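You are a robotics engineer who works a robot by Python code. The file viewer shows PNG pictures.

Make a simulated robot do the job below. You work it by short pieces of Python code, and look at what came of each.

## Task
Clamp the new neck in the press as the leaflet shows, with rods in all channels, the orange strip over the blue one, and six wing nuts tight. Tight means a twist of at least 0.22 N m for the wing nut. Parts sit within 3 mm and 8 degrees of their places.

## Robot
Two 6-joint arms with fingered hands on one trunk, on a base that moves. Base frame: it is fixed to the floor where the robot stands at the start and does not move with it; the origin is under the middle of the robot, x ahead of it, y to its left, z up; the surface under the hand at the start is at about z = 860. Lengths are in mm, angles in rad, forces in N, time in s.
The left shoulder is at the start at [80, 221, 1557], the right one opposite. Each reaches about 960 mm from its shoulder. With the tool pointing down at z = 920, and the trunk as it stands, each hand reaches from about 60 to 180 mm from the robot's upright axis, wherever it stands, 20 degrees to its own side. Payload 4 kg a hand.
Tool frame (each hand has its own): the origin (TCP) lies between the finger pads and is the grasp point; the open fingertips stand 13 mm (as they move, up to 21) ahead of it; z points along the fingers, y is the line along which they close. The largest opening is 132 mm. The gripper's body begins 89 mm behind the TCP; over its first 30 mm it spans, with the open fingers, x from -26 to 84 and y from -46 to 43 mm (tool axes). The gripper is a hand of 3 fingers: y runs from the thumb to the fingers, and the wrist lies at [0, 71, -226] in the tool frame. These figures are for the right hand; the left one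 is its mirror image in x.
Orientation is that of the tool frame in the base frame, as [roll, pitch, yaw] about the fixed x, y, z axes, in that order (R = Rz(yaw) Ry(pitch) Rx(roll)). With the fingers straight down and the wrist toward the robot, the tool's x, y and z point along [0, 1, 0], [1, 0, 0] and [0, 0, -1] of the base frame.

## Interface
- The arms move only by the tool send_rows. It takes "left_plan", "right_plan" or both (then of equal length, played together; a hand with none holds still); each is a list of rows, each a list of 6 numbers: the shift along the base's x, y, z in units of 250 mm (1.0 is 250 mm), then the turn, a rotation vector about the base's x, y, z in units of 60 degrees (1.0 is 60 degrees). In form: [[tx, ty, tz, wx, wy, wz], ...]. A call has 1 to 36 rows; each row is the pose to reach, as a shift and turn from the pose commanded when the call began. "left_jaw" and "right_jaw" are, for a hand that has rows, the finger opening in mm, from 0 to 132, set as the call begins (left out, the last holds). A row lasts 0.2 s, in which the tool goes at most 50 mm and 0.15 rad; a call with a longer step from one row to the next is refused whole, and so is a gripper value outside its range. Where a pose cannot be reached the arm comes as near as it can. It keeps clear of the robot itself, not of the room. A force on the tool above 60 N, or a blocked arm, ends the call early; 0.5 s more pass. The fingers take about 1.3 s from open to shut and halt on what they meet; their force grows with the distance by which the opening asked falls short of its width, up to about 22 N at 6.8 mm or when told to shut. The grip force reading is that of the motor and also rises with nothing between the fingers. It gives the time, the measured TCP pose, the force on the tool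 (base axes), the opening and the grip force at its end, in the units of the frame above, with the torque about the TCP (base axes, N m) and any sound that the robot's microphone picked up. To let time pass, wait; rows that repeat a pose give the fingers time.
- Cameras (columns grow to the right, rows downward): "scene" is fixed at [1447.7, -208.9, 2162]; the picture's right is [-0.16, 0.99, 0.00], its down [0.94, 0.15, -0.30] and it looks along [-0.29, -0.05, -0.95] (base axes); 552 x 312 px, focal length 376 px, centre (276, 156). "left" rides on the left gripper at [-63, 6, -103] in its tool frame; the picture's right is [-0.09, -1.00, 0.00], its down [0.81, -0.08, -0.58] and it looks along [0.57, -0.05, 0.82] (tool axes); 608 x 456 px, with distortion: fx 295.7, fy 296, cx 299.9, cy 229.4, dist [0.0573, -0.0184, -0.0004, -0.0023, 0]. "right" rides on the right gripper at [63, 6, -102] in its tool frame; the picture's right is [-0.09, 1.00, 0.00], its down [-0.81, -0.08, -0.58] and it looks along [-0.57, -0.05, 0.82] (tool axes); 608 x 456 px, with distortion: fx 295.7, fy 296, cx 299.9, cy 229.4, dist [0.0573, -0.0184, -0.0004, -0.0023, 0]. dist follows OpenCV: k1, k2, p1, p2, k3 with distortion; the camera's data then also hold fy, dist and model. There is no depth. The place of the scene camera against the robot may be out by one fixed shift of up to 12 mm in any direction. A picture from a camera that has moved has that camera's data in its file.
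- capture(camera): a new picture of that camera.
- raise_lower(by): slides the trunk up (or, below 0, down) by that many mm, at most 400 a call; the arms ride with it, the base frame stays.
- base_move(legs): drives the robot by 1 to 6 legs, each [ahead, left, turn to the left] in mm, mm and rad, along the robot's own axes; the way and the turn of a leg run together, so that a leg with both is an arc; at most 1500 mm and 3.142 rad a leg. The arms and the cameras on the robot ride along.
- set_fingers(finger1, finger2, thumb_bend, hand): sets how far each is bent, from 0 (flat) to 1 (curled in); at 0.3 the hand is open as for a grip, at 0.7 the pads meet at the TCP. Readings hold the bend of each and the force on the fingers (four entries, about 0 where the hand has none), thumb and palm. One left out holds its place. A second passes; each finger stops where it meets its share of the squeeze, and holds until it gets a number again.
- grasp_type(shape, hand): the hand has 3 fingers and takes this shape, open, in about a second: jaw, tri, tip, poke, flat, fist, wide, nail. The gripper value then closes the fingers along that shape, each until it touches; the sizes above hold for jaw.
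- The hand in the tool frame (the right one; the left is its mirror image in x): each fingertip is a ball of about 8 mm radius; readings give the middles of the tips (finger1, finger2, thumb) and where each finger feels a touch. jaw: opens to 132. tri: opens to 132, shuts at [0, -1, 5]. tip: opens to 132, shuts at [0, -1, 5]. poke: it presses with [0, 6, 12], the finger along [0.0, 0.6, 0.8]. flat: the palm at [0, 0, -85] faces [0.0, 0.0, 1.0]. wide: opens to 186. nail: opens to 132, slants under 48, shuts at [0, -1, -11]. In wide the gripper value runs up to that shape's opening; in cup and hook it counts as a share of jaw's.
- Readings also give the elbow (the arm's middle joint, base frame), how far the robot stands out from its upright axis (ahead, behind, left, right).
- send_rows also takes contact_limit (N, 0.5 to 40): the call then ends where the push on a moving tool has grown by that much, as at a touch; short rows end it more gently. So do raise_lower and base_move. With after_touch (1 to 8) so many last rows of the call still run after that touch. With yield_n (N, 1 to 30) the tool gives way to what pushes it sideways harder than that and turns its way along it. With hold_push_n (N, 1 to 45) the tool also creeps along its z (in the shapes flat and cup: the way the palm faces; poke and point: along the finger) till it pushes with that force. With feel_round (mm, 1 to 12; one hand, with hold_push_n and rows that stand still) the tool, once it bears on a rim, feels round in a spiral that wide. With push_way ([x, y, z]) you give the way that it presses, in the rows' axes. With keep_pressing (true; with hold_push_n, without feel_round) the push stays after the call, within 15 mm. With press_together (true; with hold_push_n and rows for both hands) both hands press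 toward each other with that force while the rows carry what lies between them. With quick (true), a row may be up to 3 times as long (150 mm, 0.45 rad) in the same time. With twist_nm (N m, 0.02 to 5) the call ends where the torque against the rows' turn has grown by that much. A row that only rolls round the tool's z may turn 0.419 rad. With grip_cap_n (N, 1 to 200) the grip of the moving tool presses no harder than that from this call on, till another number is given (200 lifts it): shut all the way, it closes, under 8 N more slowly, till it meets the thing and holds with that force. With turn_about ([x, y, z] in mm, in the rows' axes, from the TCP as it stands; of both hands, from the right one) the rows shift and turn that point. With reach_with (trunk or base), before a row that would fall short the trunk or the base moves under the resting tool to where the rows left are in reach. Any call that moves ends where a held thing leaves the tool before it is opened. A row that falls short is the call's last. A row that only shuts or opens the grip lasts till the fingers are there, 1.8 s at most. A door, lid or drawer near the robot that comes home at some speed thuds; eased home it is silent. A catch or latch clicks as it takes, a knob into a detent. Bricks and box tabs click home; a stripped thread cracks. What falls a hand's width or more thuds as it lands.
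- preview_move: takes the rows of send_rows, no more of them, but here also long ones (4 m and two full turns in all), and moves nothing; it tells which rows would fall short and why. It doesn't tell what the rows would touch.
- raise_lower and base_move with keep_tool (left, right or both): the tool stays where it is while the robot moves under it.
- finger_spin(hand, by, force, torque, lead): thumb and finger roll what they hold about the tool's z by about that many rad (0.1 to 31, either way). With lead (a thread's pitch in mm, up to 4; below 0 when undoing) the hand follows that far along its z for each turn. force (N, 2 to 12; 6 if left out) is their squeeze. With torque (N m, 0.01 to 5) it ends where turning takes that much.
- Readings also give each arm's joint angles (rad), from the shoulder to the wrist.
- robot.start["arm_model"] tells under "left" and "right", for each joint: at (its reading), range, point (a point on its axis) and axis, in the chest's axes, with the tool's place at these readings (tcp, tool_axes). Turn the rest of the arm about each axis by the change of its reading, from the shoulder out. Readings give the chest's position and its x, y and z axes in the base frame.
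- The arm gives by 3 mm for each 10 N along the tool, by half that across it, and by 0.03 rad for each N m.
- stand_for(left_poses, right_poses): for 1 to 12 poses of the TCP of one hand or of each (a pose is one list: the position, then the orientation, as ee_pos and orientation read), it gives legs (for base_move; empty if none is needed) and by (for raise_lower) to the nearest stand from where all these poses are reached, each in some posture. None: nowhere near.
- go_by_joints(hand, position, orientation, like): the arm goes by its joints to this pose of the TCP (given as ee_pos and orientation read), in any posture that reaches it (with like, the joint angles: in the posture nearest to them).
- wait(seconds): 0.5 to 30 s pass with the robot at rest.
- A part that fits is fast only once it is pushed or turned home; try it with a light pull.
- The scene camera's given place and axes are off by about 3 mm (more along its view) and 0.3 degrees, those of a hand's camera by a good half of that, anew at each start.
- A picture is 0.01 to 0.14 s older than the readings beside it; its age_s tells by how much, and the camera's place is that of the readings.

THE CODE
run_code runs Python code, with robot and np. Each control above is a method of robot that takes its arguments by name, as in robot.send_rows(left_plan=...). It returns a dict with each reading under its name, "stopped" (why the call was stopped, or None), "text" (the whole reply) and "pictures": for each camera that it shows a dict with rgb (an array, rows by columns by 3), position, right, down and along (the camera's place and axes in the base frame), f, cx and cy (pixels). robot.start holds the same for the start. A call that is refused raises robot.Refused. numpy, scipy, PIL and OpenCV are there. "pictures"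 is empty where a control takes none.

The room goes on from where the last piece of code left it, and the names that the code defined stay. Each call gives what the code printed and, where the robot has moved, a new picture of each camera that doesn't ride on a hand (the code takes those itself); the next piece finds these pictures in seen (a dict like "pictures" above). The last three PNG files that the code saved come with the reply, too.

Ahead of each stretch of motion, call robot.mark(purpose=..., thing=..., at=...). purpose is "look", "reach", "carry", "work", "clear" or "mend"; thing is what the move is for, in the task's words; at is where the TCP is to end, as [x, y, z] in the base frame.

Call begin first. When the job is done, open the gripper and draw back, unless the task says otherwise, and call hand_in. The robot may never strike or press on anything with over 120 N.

Request:
begin()

```text
The code runs in /workdir/runs/start0.
clock: 0.0
left_ee_pos: [752.8, 221.4, 1152.3]
left_orientation: [2.45, 0.0, 1.573]
left_force: [-0.4, -0.3, 0.3]
left_torque: [0.0, -0.01, -0.01]
left_width: 131.9
left_finger_force: 0.0
left_shape: jaw
left_bend: [0.3, 0.3, 0.3]
left_finger forces: [0.0, 0.0, 0.0, 0.0, 0.1, 0.1]
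left_fingertips: [[-12.3, 74.0, 6.2], [12.3, 74.2, 4.8], [-0.2, -75.8, 3.1]]
left_joint angles: [0.0, 0.799, 0.0, 0.925, 0.0, -1.772, 0.0]
left_elbow: [376.3, 221.9, 1323.3]
right_ee_pos: [663.9, -234.1, 1068.6]
right_orientation: [2.941, 0.004, 1.568]
right_force: [0.0, -0.2, 0.7]
right_torque: [0.0, -0.01, -0.01]
right_width: 131.9
right_finger_force: 0.0
right_shape: jaw
right_bend: [0.3, 0.3, 0.3]
right_finger forces: [0.0, 0.1, 0.1, 0.1, 0.0, 0.0]
right_fingertips: [[11.1, 74.0, 4.9], [-11.8, 74.2, 4.7], [0.3, -75.2, 3.7]]
right_joint angles: [0.021, 1.005, 0.0, 0.316, -0.012, -1.861, -0.016]
right_elbow: [416.8, -227.7, 1388.0]
trunk travel left (down, up): [-810.0, 30.0]
robot x, y, heading: [-2.4, -1.0, -0.008]
stands out: [825.0, 300.0, 293.0, 294.0]
chest position: [-62.9, -0.1, 1562.1]
chest axes: [[0.9992, 0.0, 0.0406], [0.0, 1.0, -0.0002], [-0.0406, 0.0002, 0.9992]]
at 0 s; pictures: scene
```

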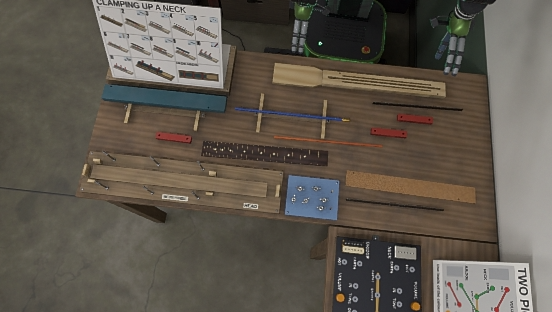

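```python
import numpy as np, cv2
from PIL import Image
print(robot.start.keys())
print(robot.start['arm_model'])
P={}
for c in ['scene','left','right']:
    r=robot.capture(camera=c)
    p=r['pictures'][c]; P[c]=p
    print(c,{k:v for k,v in p.items() if k!='rgb'})
    im=Image.fromarray(p['rgb'])
    if c=='scene': im=im.resize((552*3,312*3),Image.LANCZOS)
    else: im=im.resize((608*2,456*2),Image.LANCZOS)
    im.save(c+'.png')
```

```text
dict_keys(['stopped', 'text', 'clock', 'left_ee_pos', 'left_orientation', 'left_force', 'left_torque', 'left_width', 'left_finger_force', 'left_shape', 'left_bend', 'left_finger forces', 'left_fingertips', 'left_joint angles', 'left_elbow', 'right_ee_pos', 'right_orientation', 'right_force', 'right_torque', 'right_width', 'right_finger_force', 'right_shape', 'right_bend', 'right_finger forces', 'right_fingertips', 'right_joint angles', 'right_elbow', 'trunk travel left (down, up)', 'robot x, y, heading', 'stands out', 'chest position', 'chest axes', 'pictures', 'arm_model'])
{'left': {'at': [0.0, 0.79936, 0.0, 0.92433, 0.00017, -1.77168, 0.00035], 'range': [[-1.8675, 1.8675], [-1.15192, 2.16421], [0.0, 0.0], [0.03491, 2.56563], [-2.86234, 2.86234], [-2.00713, 2.00713], [-3.00197, 3.00197]], 'point': [[147.0, 220.5, 92.5], [142.8, 220.5, -11.0], [220.2, 220.6, -92.7], [428.4, 220.6, -257.0], [541.4, 220.6, -282.5], [772.5, 220.6, -256.4], [766.3, 220.6, -326.1]], 'axis': [[0.0406, -0.0002, 0.9992], [0.0, -1.0, -0.0002], [0.0, 0.0, 0.0], [0.0, -1.0, -0.0002], [-0.9937, 0.0, -0.1121], [0.0, -1.0, -0.0001], [0.0885, -0.0001, 0.9961]], 'slides': [False, False, False, False, False, False, False], 'tcp': [843.7, 220.7, -481.9], 'tool_axes': [[-0.0004, 1.0, 0.0001], [0.8199, 0.0003, 0.5725], [0.5725, 0.0003, -0.8199]]}, 'right': {'at': [0.02042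, 1.00618, 0.0, 0.31538, -0.01222, -1.86, -0.01571], 'range': [[-1.8675, 1.8675], [-1.15192, 2.16421], [0.0, 0.0], [0.03491, 2.56563], [-2.86234, 2.86234], [-2.00713, 2.00713], [-3.00197, 3.00197]], 'point': [[147.0, -221.1, 92.4], [142.8, -221.1, -11.1], [235.3, -223.1, -75.1], [472.7, -228.0, -193.3], [566.7, -230.0, -260.9], [789.5, -234.6, -327.4], [751.2, -234.6, -386.0]], 'axis': [[-0.0406, 0.0002, -0.9992], [-0.0205, -0.9998, 0.0006], [0.0, 0.0, 0.0], [-0.0205, -0.9998, 0.0006], [0.9581, -0.0198, -0.2859], [-0.017, -0.9998, 0.0124], [-0.5474, -0.001, -0.8368]], 'slides': [False, False, False, False, False, False, False], 'tcp': [746.1, -235.3, -559.8], 'tool_axes': [[0.0039, 1.0, -0.0038], [0.9929, -0.0034, 0.1186], [0.1185, -0.0042, -0.9929]]}}
scene {'position': array([1447.7, -208.9, 2162. ]), 'right': array([-0.1577,  0.9875,  0.    ]), 'down': array([ 0.9425,  0.1505, -0.2985]), 'along': array([-0.2947, -0.0471, -0.9544]), 'f': 375.6, 'cx': 276.0, 'cy': 156.0, 'age_s': 0.085}
left {'position': array([ 692.6,  157.4, 1235.6]), 'right': array([-0.7673, -0.0931, -0.6346]), 'down': array([-0.4258,  0.8139,  0.3953]), 'along': array([ 0.4796,  0.5735, -0.6641]), 'f': 295.7, 'cx': 299.9, 'cy': 229.4, 'fy': 296.0, 'dist': array([ 0.0573, -0.0184, -0.0004, -0.0023,  0.    ]), 'model': 'radial', 'age_s': 0.081}
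right {'position': array([ 648.2, -173. , 1169.4]), 'right': array([ 0.9755, -0.0958,  0.1982]), 'down': array([-0.1918, -0.8117,  0.5516]), 'along': array([ 0.1082, -0.5761, -0.8102]), 'f': 295.7, 'cx': 299.9, 'cy': 229.4, 'fy': 296.0, 'dist': array([ 0.0573, -0.0184, -0.0004, -0.0023,  0.    ]), 'model': 'radial', 'age_s': 0.091}
at 0 s; pictures: scene.png, left.png, right.png
```

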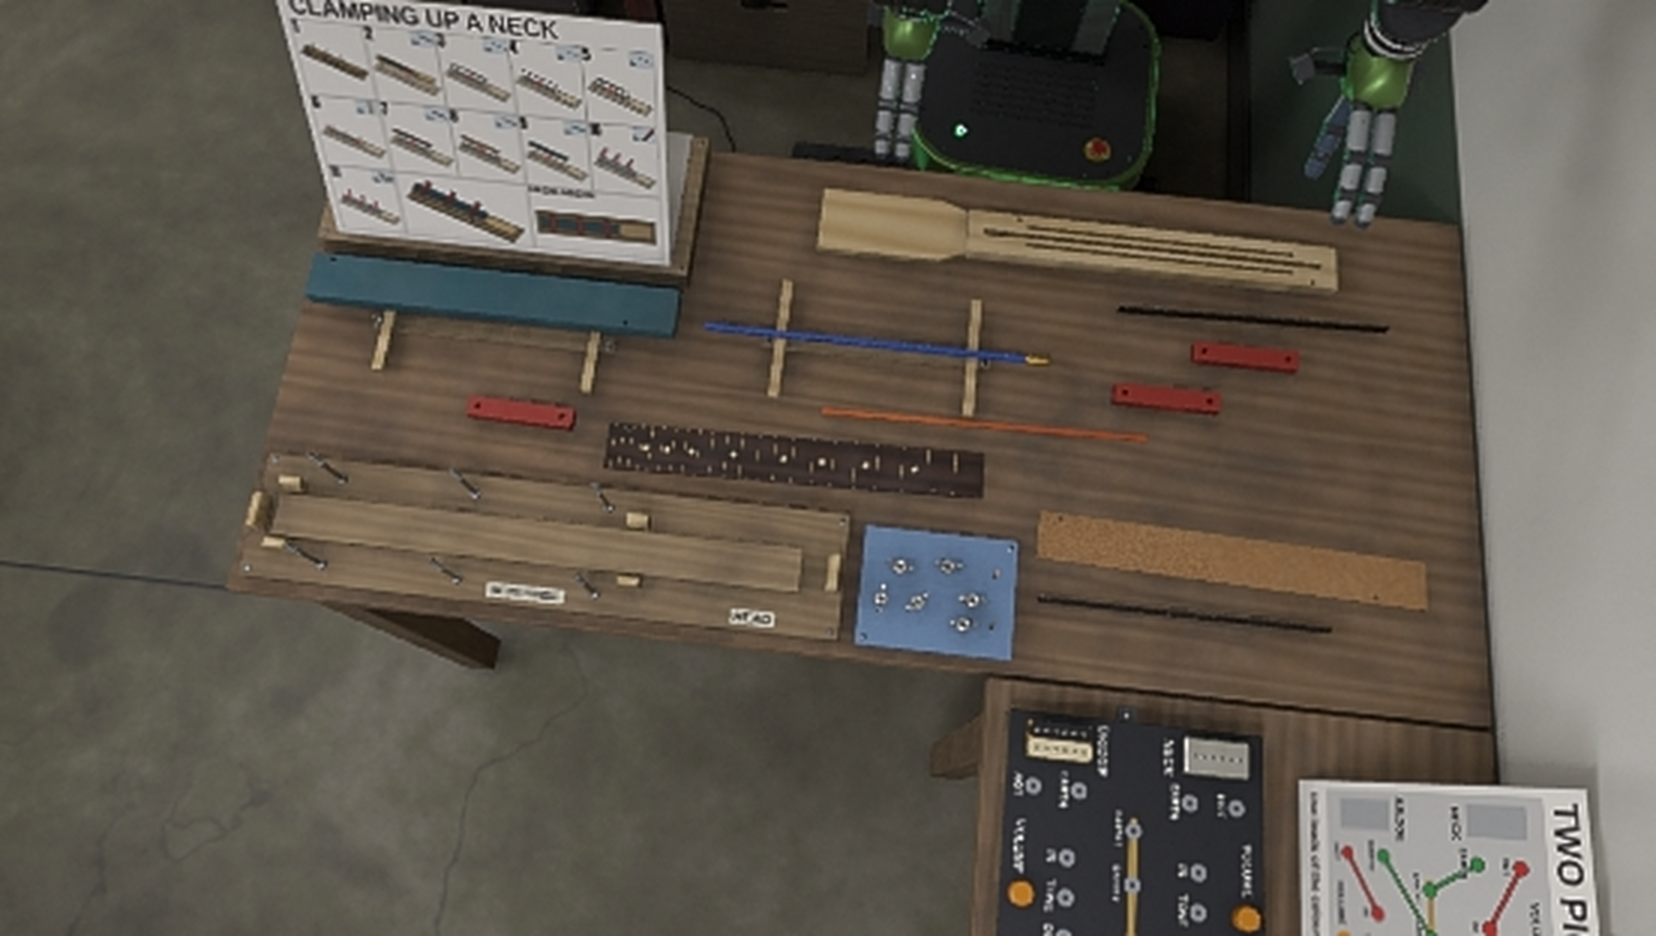

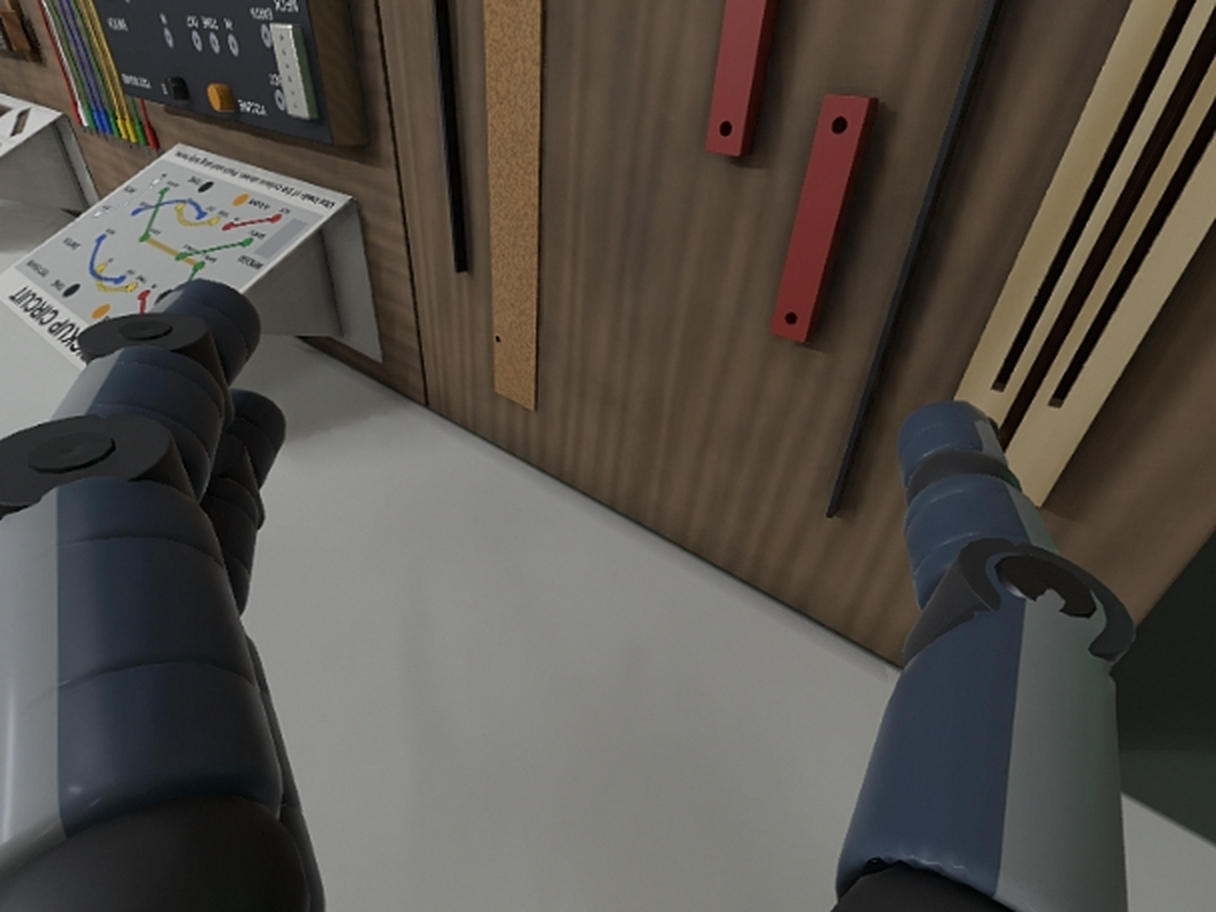

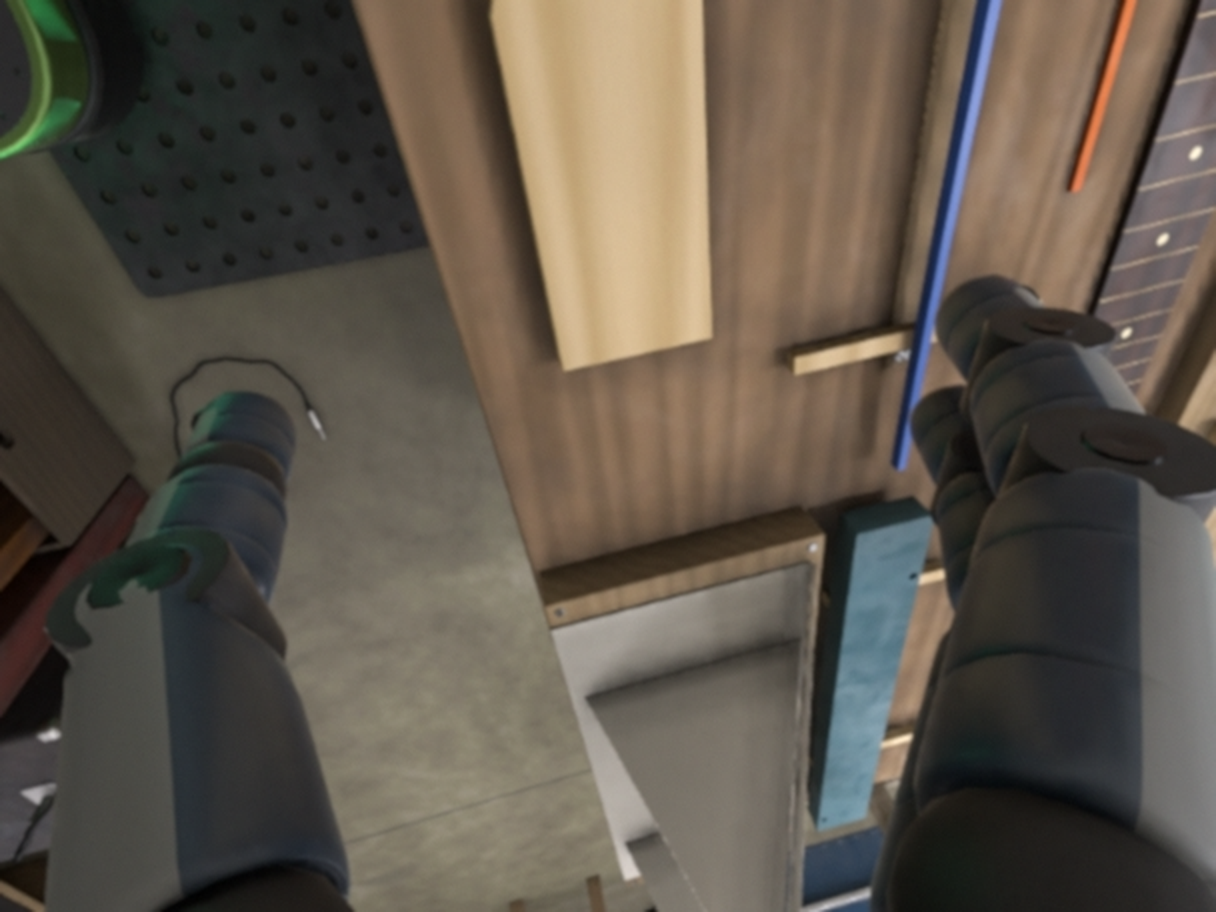

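```python
from scipy.spatial.transform import Rotation as Rot
def cap(c,n=1):
    ps=[robot.capture(camera=c)['pictures'][c] for i in range(n)]
    p=dict(ps[0]); p['rgbf']=np.mean([q['rgb'].astype(np.float32) for q in ps],0); p['rgb']=np.clip(p['rgbf']+.5,0,255).astype(np.uint8)
    return p
def camR(p):
    M=np.array([p['right'],p['down'],p['along']],float)
    u,s,vt=np.linalg.svd(M); return u@vt
def Kof(p): return np.array([[p['f'],0,p['cx']],[0,p.get('fy',p['f']),p['cy']],[0,0,1.]])
def proj(p,X):
    X=np.asarray(X,float); sh=X.shape[:-1]
    c=(X.reshape(-1,3)-p['position'])@camR(p).T
    z=np.where(c[:,2]>1e-3,c[:,2],np.nan)
    x=c[:,0]/z;y=c[:,1]/z
    if 'dist' in p:
        k1,k2,p1,p2,k3=p['dist']; r2=x*x+y*y
        bad=r2>2.6
        rad=1+k1*r2+k2*r2*r2+k3*r2**3
        x,y=x*rad+2*p1*x*y+p2*(r2+2*x*x), y*rad+p1*(r2+2*y*y)+2*p2*x*y
        x[bad]=np.nan
    return np.stack([x*p['f']+p['cx'],y*p.get('fy',p['f'])+p['cy']],-1).reshape(sh+(2,))
def ray(p,uv):
    uv=np.asarray(uv,float).reshape(-1,1,2)
    n=cv2.undistortPointsIter(uv,Kof(p),np.asarray(p.get('dist',np.zeros(5)),float),None,None,(3,50,1e-9)).reshape(-1,2) if hasattr(cv2,'undistortPointsIter') else cv2.undistortPoints(uv,Kof(p),np.asarray(p.get('dist',np.zeros(5)),float)).reshape(-1,2)
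    d=np.c_[n,np.ones(len(n))]@camR(p)
    return d/np.linalg.norm(d,axis=1,keepdims=True)
def onz(p,uv,z):
    d=ray(p,uv); t=(z-p['position'][2])/d[:,2]
    return np.squeeze(p['position']+d*t[:,None])
def tri(obs):
    A=np.zeros((3,3));b=np.zeros(3)
    for p,uv in obs:
        d=ray(p,uv)[0];M=np.eye(3)-np.outer(d,d);A+=M;b+=M@p['position']
    X=np.linalg.solve(A,b)
    return X,[np.round(proj(p,X)-np.array(uv),1) for p,uv in obs]
def ortho(p,x0,x1,y0,y1,z,s=1.0,grid=50,name=None):
    # columns: y increasing, rows: x increasing (as the scene camera)
    ys=np.arange(y0,y1,1/s);xs=np.arange(x0,x1,1/s)
    X,Y=np.meshgrid(xs,ys,indexing='ij')
    uv=proj(p,np.stack([X,Y,np.full_like(X,z)],-1))
    uv=np.nan_to_num(uv,nan=-100).astype(np.float32)
    im=cv2.remap(p['rgb'],uv[...,0],uv[...,1],cv2.INTER_CUBIC)
    if grid:
        ov=im.copy()
        for x in np.arange(np.ceil(x0/grid)*grid,x1,grid):
            r=int(round((x-x0)*s)); cv2.line(ov,(0,r),(im.shape[1],r),(0,255,255),1)
        for y in np.arange(np.ceil(y0/grid)*grid,y1,grid):
            c=int(round((y-y0)*s)); cv2.line(ov,(c,0),(c,im.shape[0]),(0,255,255),1)
        im=cv2.addWeighted(im,.75,ov,.25,0)
        for x in np.arange(np.ceil(x0/grid)*grid,x1,grid):
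            r=int(round((x-x0)*s)); cv2.putText(im,str(int(x)),(2,r-2),0,.4,(255,255,0),1)
        for y in np.arange(np.ceil(y0/grid)*grid,y1,grid):
            c=int(round((y-y0)*s)); cv2.putText(im,str(int(y)),(c+2,12),0,.4,(255,255,0),1)
    if name: Image.fromarray(im).save(name)
    return im
def crop(p,u0,v0,u1,v1,s,name,grid=0):
    im=cv2.resize(p['rgb'][v0:v1,u0:u1],None,fx=s,fy=s,interpolation=cv2.INTER_CUBIC)
    if grid:
        for u in range(int(np.ceil(u0/grid)*grid),u1,grid):
            c=int((u-u0+.5)*s); cv2.line(im,(c,0),(c,8),(0,255,255),1); cv2.putText(im,str(u),(c+2,18),0,.4,(255,255,0),1)
        for v in range(int(np.ceil(v0/grid)*grid),v1,grid):
            c=int((v-v0+.5)*s); cv2.line(im,(0,c),(8,c),(0,255,255),1); cv2.putText(im,str(v),(10,c+4),0,.4,(255,255,0),1)
    if name: Image.fromarray(im).save(name)
    return im
S0=cap('scene',16)
L0=cap('left',4);R0=cap('right',4)
ortho(S0,450,1650,-1150,550,860,1.0,100,'o.png')
crop(S0,85,0,235,95,10,'leaf.png')
print(robot.capture(camera='scene')['text'])
```

```text
taken
at 0 s; pictures: o.png, leaf.png
```

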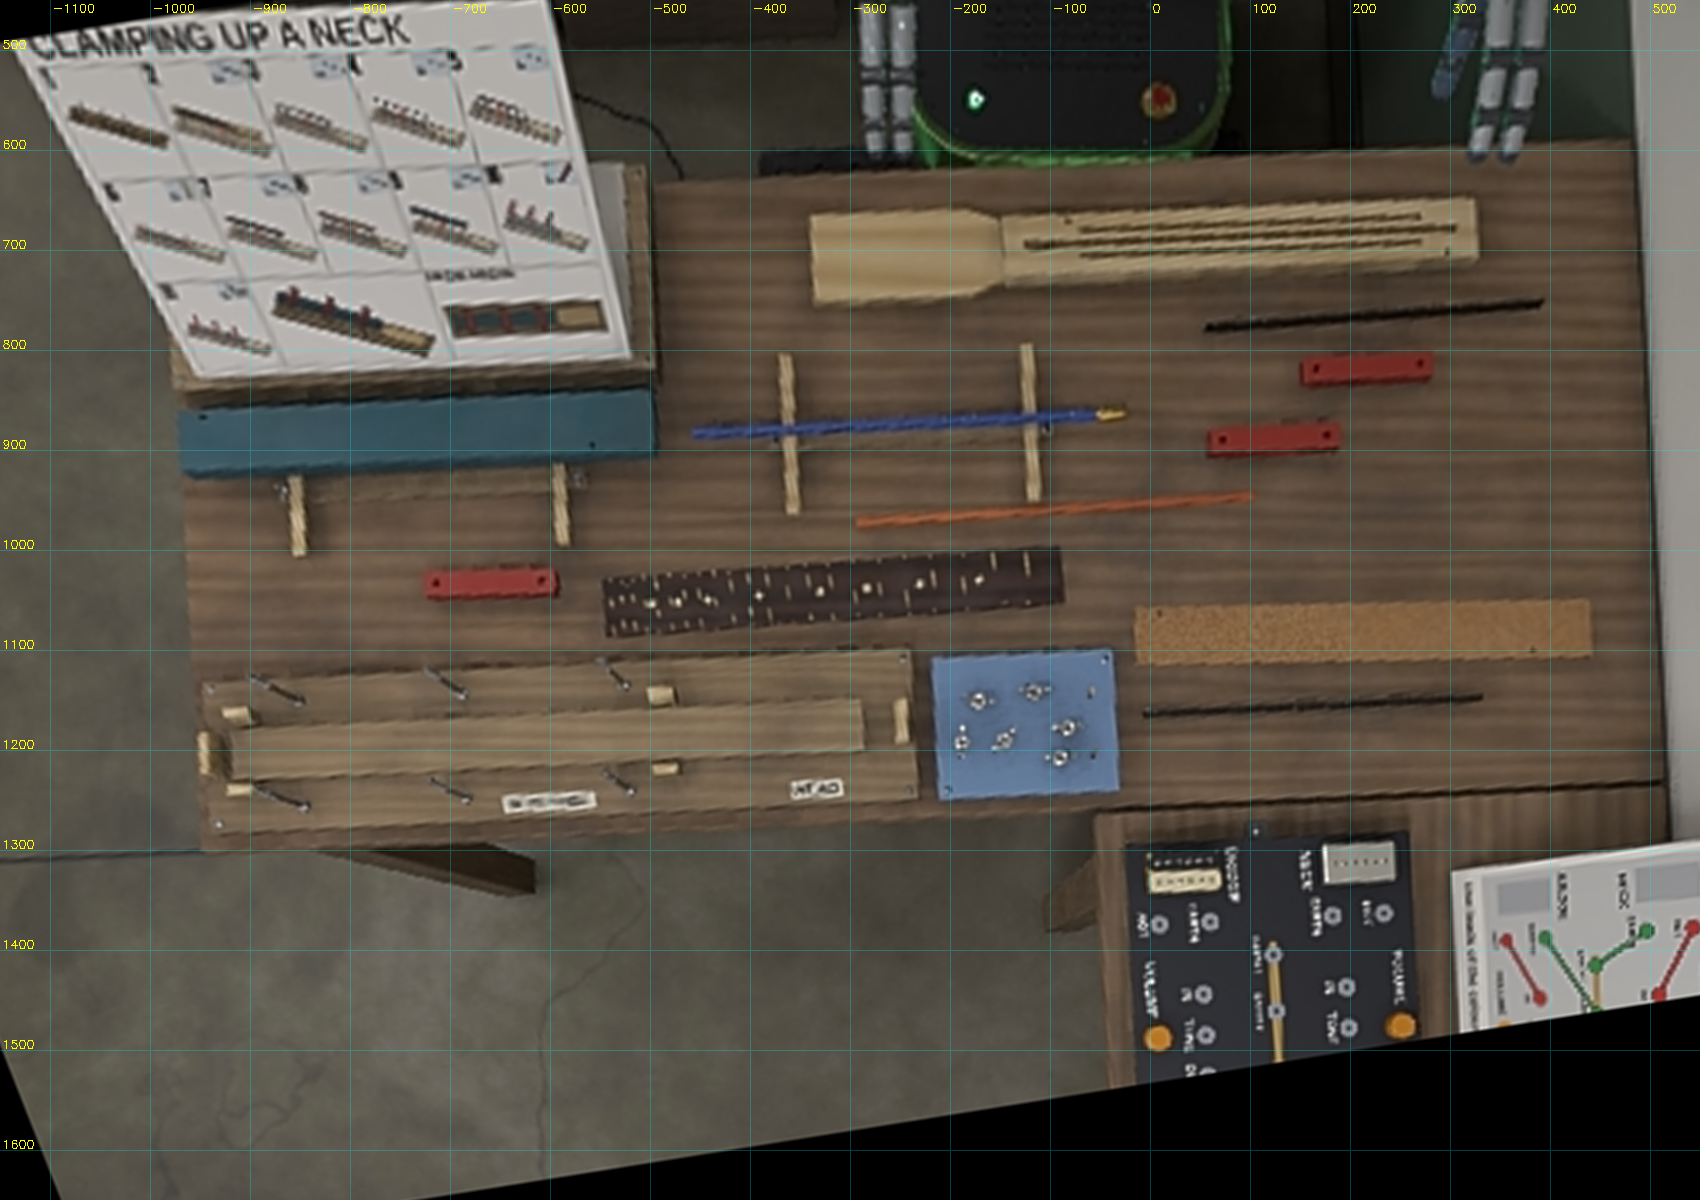

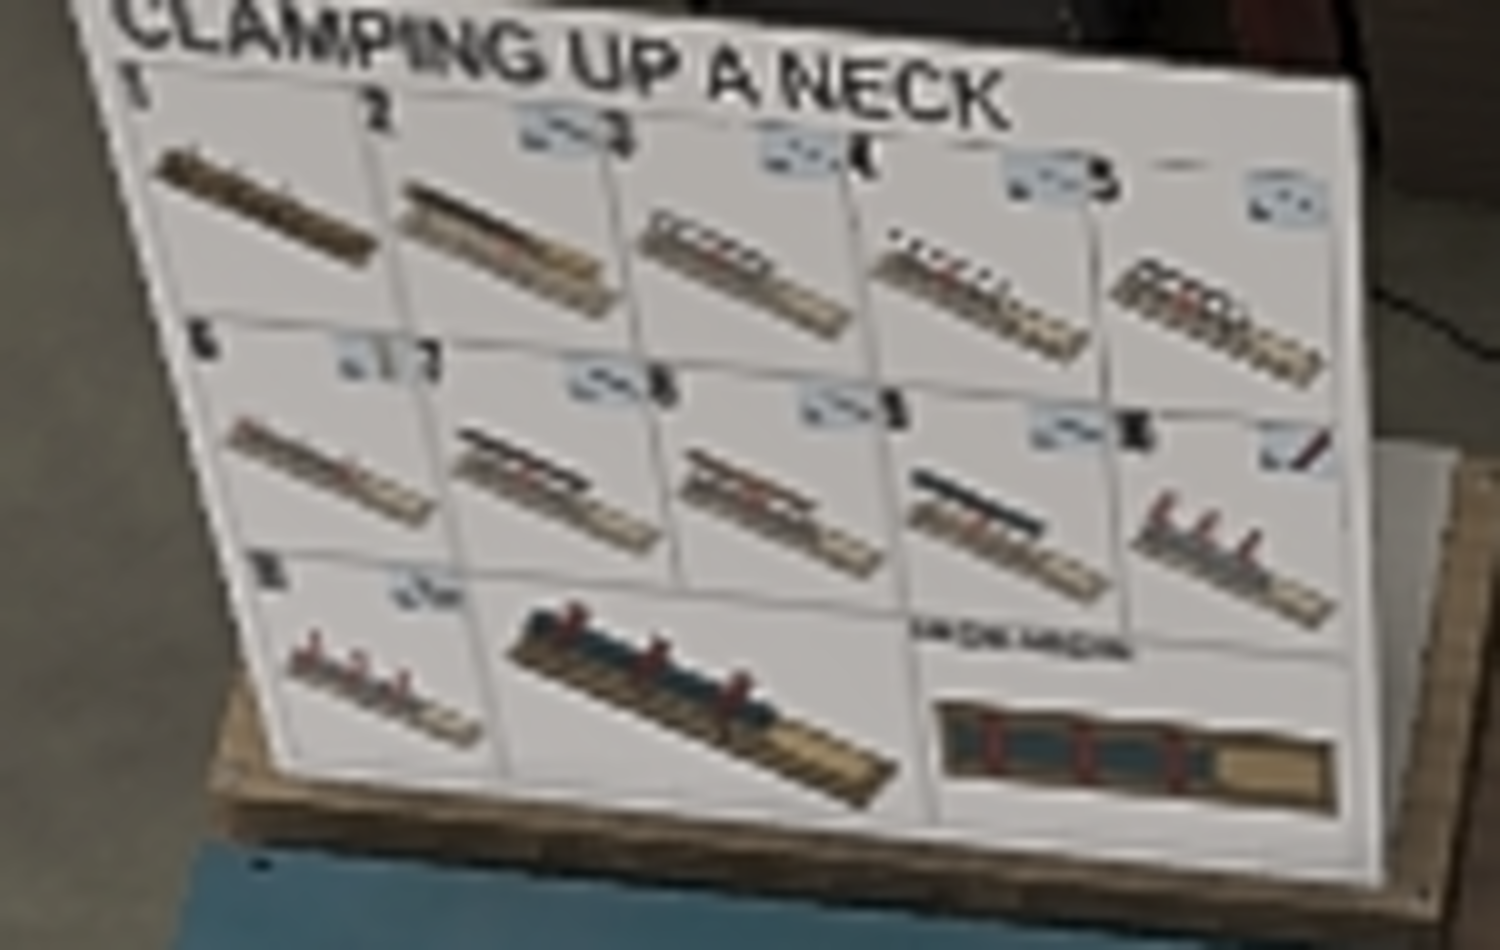

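```python
ortho(S0,-700,2000,-2200,1200,0,0.5,200,'floor.png')
AM=robot.start['arm_model']
def rotm(a,t):
    a=np.asarray(a,float);n=np.linalg.norm(a)
    return Rot.from_rotvec(a/n*t).as_matrix()
IDX=[0,1,3,4,5,6]
def fk_chest(h,q):
    m=AM[h];R=np.eye(3);t=np.zeros(3);pts=[];axs=[]
    for i in IDX:
        p=np.array(m['point'][i]);a=np.array(m['axis'][i]);a=a/np.linalg.norm(a)
        pts.append(R@p+t);axs.append(R@a)
        Ri=rotm(a,q[i]-m['at'][i]);ti=p-Ri@p
        t=R@ti+t;R=R@Ri
    T=np.array(m['tool_axes']).T
    return R@np.array(m['tcp'])+t,R@T,np.array(pts),np.array(axs)
st=robot.start
Cp=np.array(st['chest position']);CR=np.array(st['chest axes']).T
for h in ['left','right']:
    p,R,pts,axs=fk_chest(h,st[h+'_joint angles'])
    print(h,CR@p+Cp,Rot.from_matrix(CR@R).as_euler('xyz'),st[h+'_ee_pos'],st[h+'_orientation'])
    print(np.round(pts@CR.T+Cp,1)); print(np.round(axs@CR.T,3))
for z in [150,200,250,300,350]:
    print(z,onz(S0,[(345,62),(306,48),(386,20)],z).round())
crop(S0,210,0,552,90,5,'back.png',20)
```

```text
left [ 799.59911031  220.51125595 1114.79506924] [ 2.49143806e+00 -2.17386779e-05  1.57088065e+00] [752.8, 221.4, 1152.3] [2.45, 0.0, 1.573]
[[  80.2  220.4 1660.5]
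 [  80.2  220.4 1556.9]
 [ 375.5  220.4 1322.5]
 [ 489.5  220.4 1301.7]
 [ 719.3  220.4 1337.2]
 [ 715.9  220.4 1267.3]]
[[-0.    -0.     1.   ]
 [ 0.    -1.     0.   ]
 [ 0.    -1.     0.   ]
 [-0.988 -0.    -0.153]
 [ 0.    -1.    -0.   ]
 [ 0.048 -0.     0.999]]
right [ 704.69177498 -235.78337999 1032.56133906] [2.98369635 0.00343779 1.56636305] [663.9, -234.1, 1068.6] [2.941, 0.004, 1.568]
[[  80.2 -221.2 1660.4]
 [  80.2 -221.2 1556.9]
 [ 417.1 -228.3 1387.8]
 [ 513.7 -230.4 1324. ]
 [ 739.  -235.1 1266.5]
 [ 703.  -235.1 1206.4]]
[[ 0.     0.    -1.   ]
 [-0.021 -1.    -0.   ]
 [-0.021 -1.    -0.   ]
 [ 0.969 -0.02  -0.247]
 [-0.018 -1.     0.012]
 [-0.514 -0.001 -0.858]]
150 [[ 168.   12.  150.]
 [ 108. -236.  150.]
 [-174.  237.  150.]]
200 [[ 200.    7.  200.]
 [ 141. -235.  200.]
 [-134.  226.  200.]]
250 [[ 232.    1.  250.]
 [ 175. -234.  250.]
 [ -93.  215.  250.]]
300 [[ 263.   -4.  300.]
 [ 208. -234.  300.]
 [ -53.  204.  300.]]
350 [[ 295.  -10.  350.]
 [ 241. -233.  350.]
 [ -13.  193.  350.]]
at 0 s; pictures: floor.png, back.png
```

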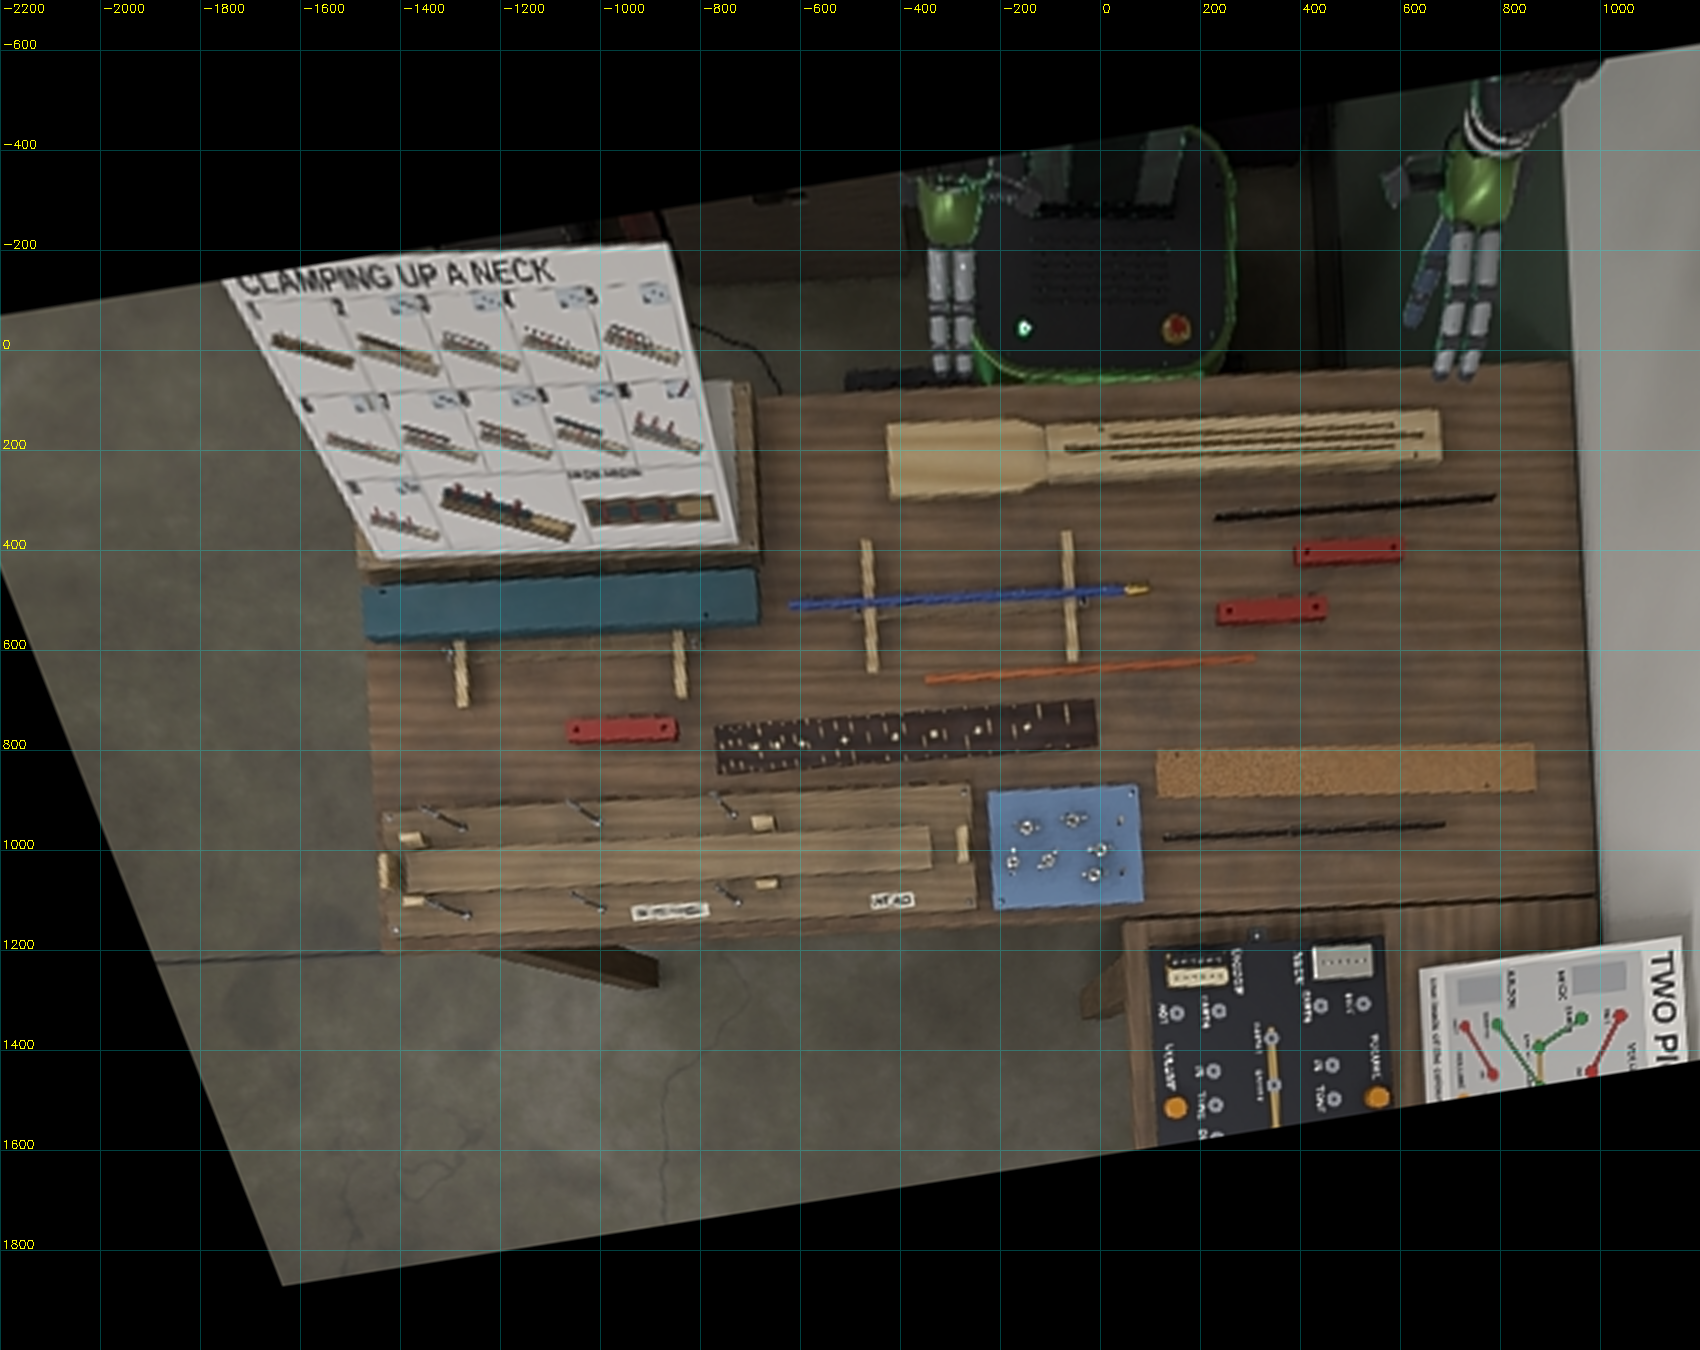

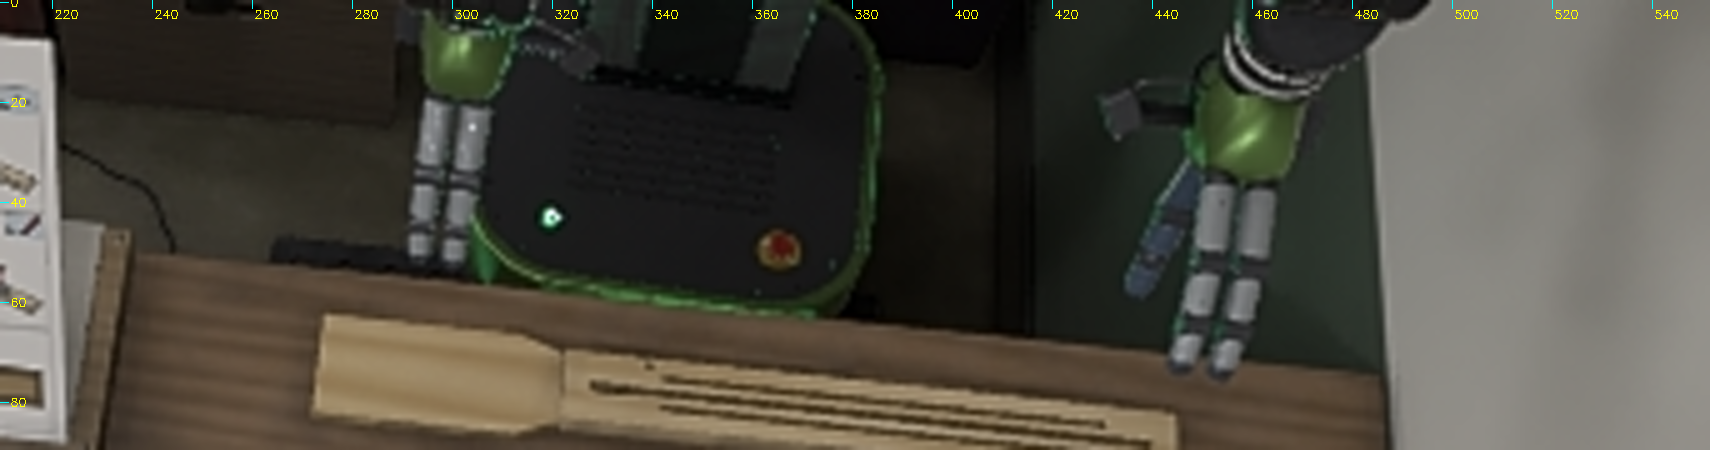

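```python
im=crop(S0,270,0,500,100,7,None)
for h in ['left','right']:
    p,R,pts,axs=fk_chest(h,st[h+'_joint angles'])
    tips=np.array(st[h+'_fingertips'])
    A=(CR@p+Cp)+tips@(CR@R).T
    B=np.array(st[h+'_ee_pos'])+tips@Rot.from_euler('xyz',st[h+'_orientation']).as_matrix().T
    for X,c in [(A,(255,0,0)),(B,(0,255,255))]:
        for uv in proj(S0,X):
            cv2.circle(im,(int((uv[0]-270+.5)*7),int((uv[1]+.5)*7)),8,c,2)
Image.fromarray(im).save('a.png')
r=robot.capture(camera='scene');print(r.keys())
r=robot.preview_move(right_plan=[[0,0,0,0,0,0]]);print(r)
print(st['text'])
```

```text
dict_keys(['stopped', 'text', 'taken', 'pictures'])
{'stopped': None, 'text': 'every row is in reach\nright fingertips at the last pose, as now bent (base frame): [[756.0, -224.0, 1053.0], [756.0, -248.0, 1053.0], [607.0, -235.0, 1049.0]]', 'every row is in reach': '', 'right fingertips at the last pose, as now bent (base frame)': [[756.0, -224.0, 1053.0], [756.0, -248.0, 1053.0], [607.0, -235.0, 1049.0]], 'pictures': {}}
clock: 0.0
left_ee_pos: [752.8, 221.4, 1152.3]
left_orientation: [2.45, 0.0, 1.573]
left_force: [-0.4, -0.3, 0.3]
left_torque: [0.0, -0.01, -0.01]
left_width: 131.9
left_finger_force: 0.0
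left_shape: jaw
left_bend: [0.3, 0.3, 0.3]
left_finger forces: [0.0, 0.0, 0.0, 0.0, 0.1, 0.1]
left_fingertips: [[-12.3, 74.0, 6.2], [12.3, 74.2, 4.8], [-0.2, -75.8, 3.1]]
left_joint angles: [0.0, 0.799, 0.0, 0.925, 0.0, -1.772, 0.0]
left_elbow: [376.3, 221.9, 1323.3]
right_ee_pos: [663.9, -234.1, 1068.6]
right_orientation: [2.941, 0.004, 1.568]
right_force: [0.0, -0.2, 0.7]
right_torque: [0.0, -0.01, -0.01]
right_width: 131.9
right_finger_force: 0.0
right_shape: jaw
right_bend: [0.3, 0.3, 0.3]
right_finger forces: [0.0, 0.1, 0.1, 0.1, 0.0, 0.0]
right_fingertips: [[11.1, 74.0, 4.9], [-11.8, 74.2, 4.7], [0.3, -75.2, 3.7]]
right_joint angles: [0.021, 1.005, 0.0, 0.316, -0.012, -1.861, -0.016]
right_elbow: [416.8, -227.7, 1388.0]
trunk travel left (down, up): [-810.0, 30.0]
robot x, y, heading: [-2.4, -1.0, -0.008]
stands out: [825.0, 300.0, 293.0, 294.0]
chest position: [-62.9, -0.1, 1562.1]
chest axes: [[0.9992, 0.0, 0.0406], [0.0, 1.0, -0.0002], [-0.0406, 0.0002, 0.9992]]
at 0 s; pictures: scene, a.png
```

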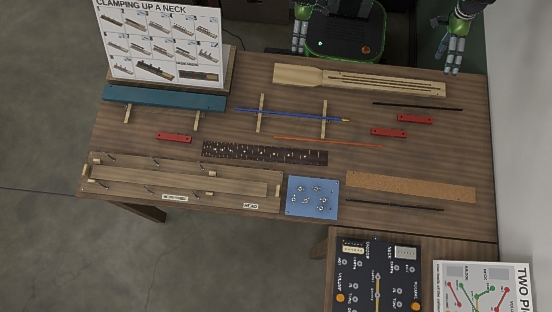

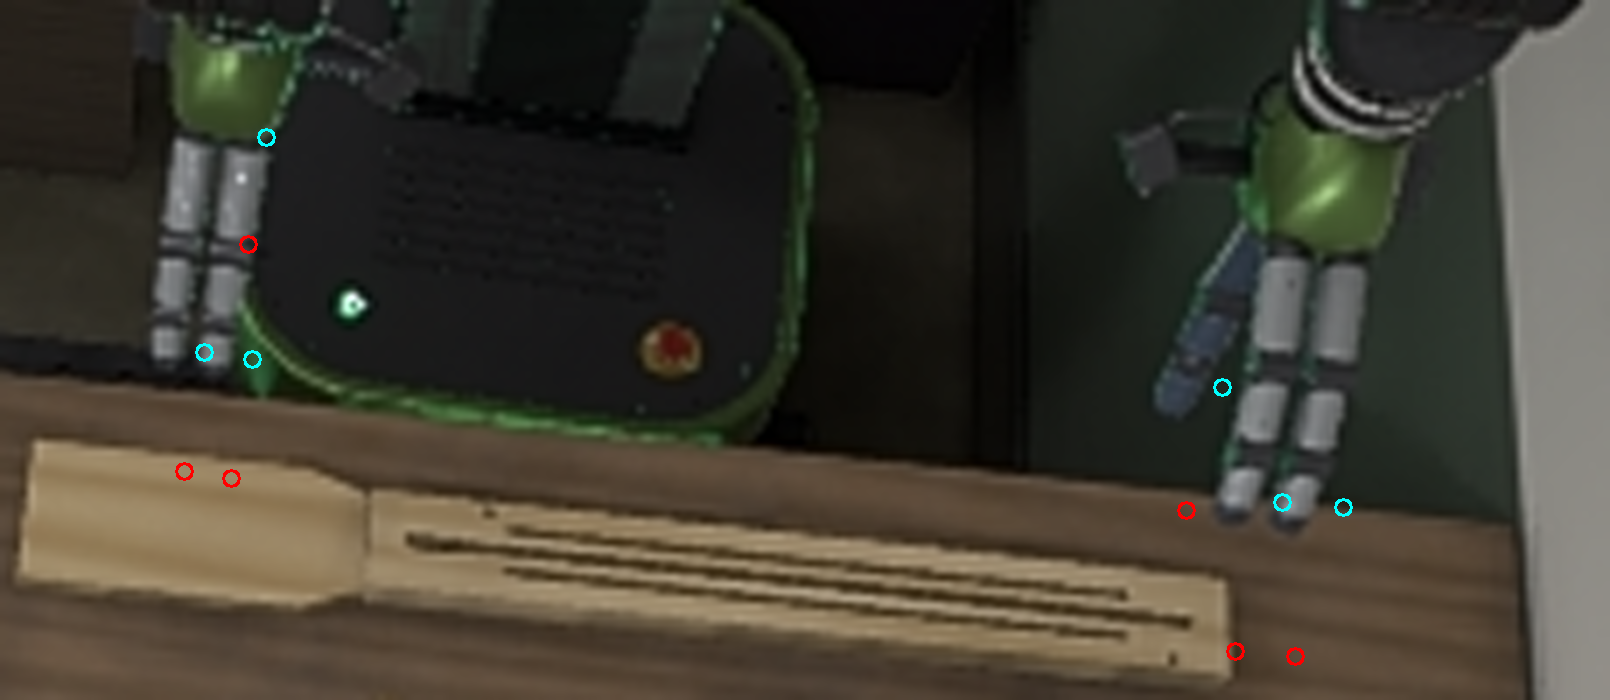

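```python
ortho(R0,-900,1400,-2600,200,0,0.55,200,'floorR.png')
crop(R0,0,150,608,456,3,'a.png',50)
print(robot.preview_move(left_plan=[[0,0,0,0,0,0]])['text'])
```

```text
every row is in reach
left fingertips at the last pose, as now bent (base frame): [[816.0, 209.0, 1194.0], [816.0, 233.0, 1194.0], [700.0, 221.0, 1100.0]]
at 0 s; pictures: scene, floorR.png, a.png
```

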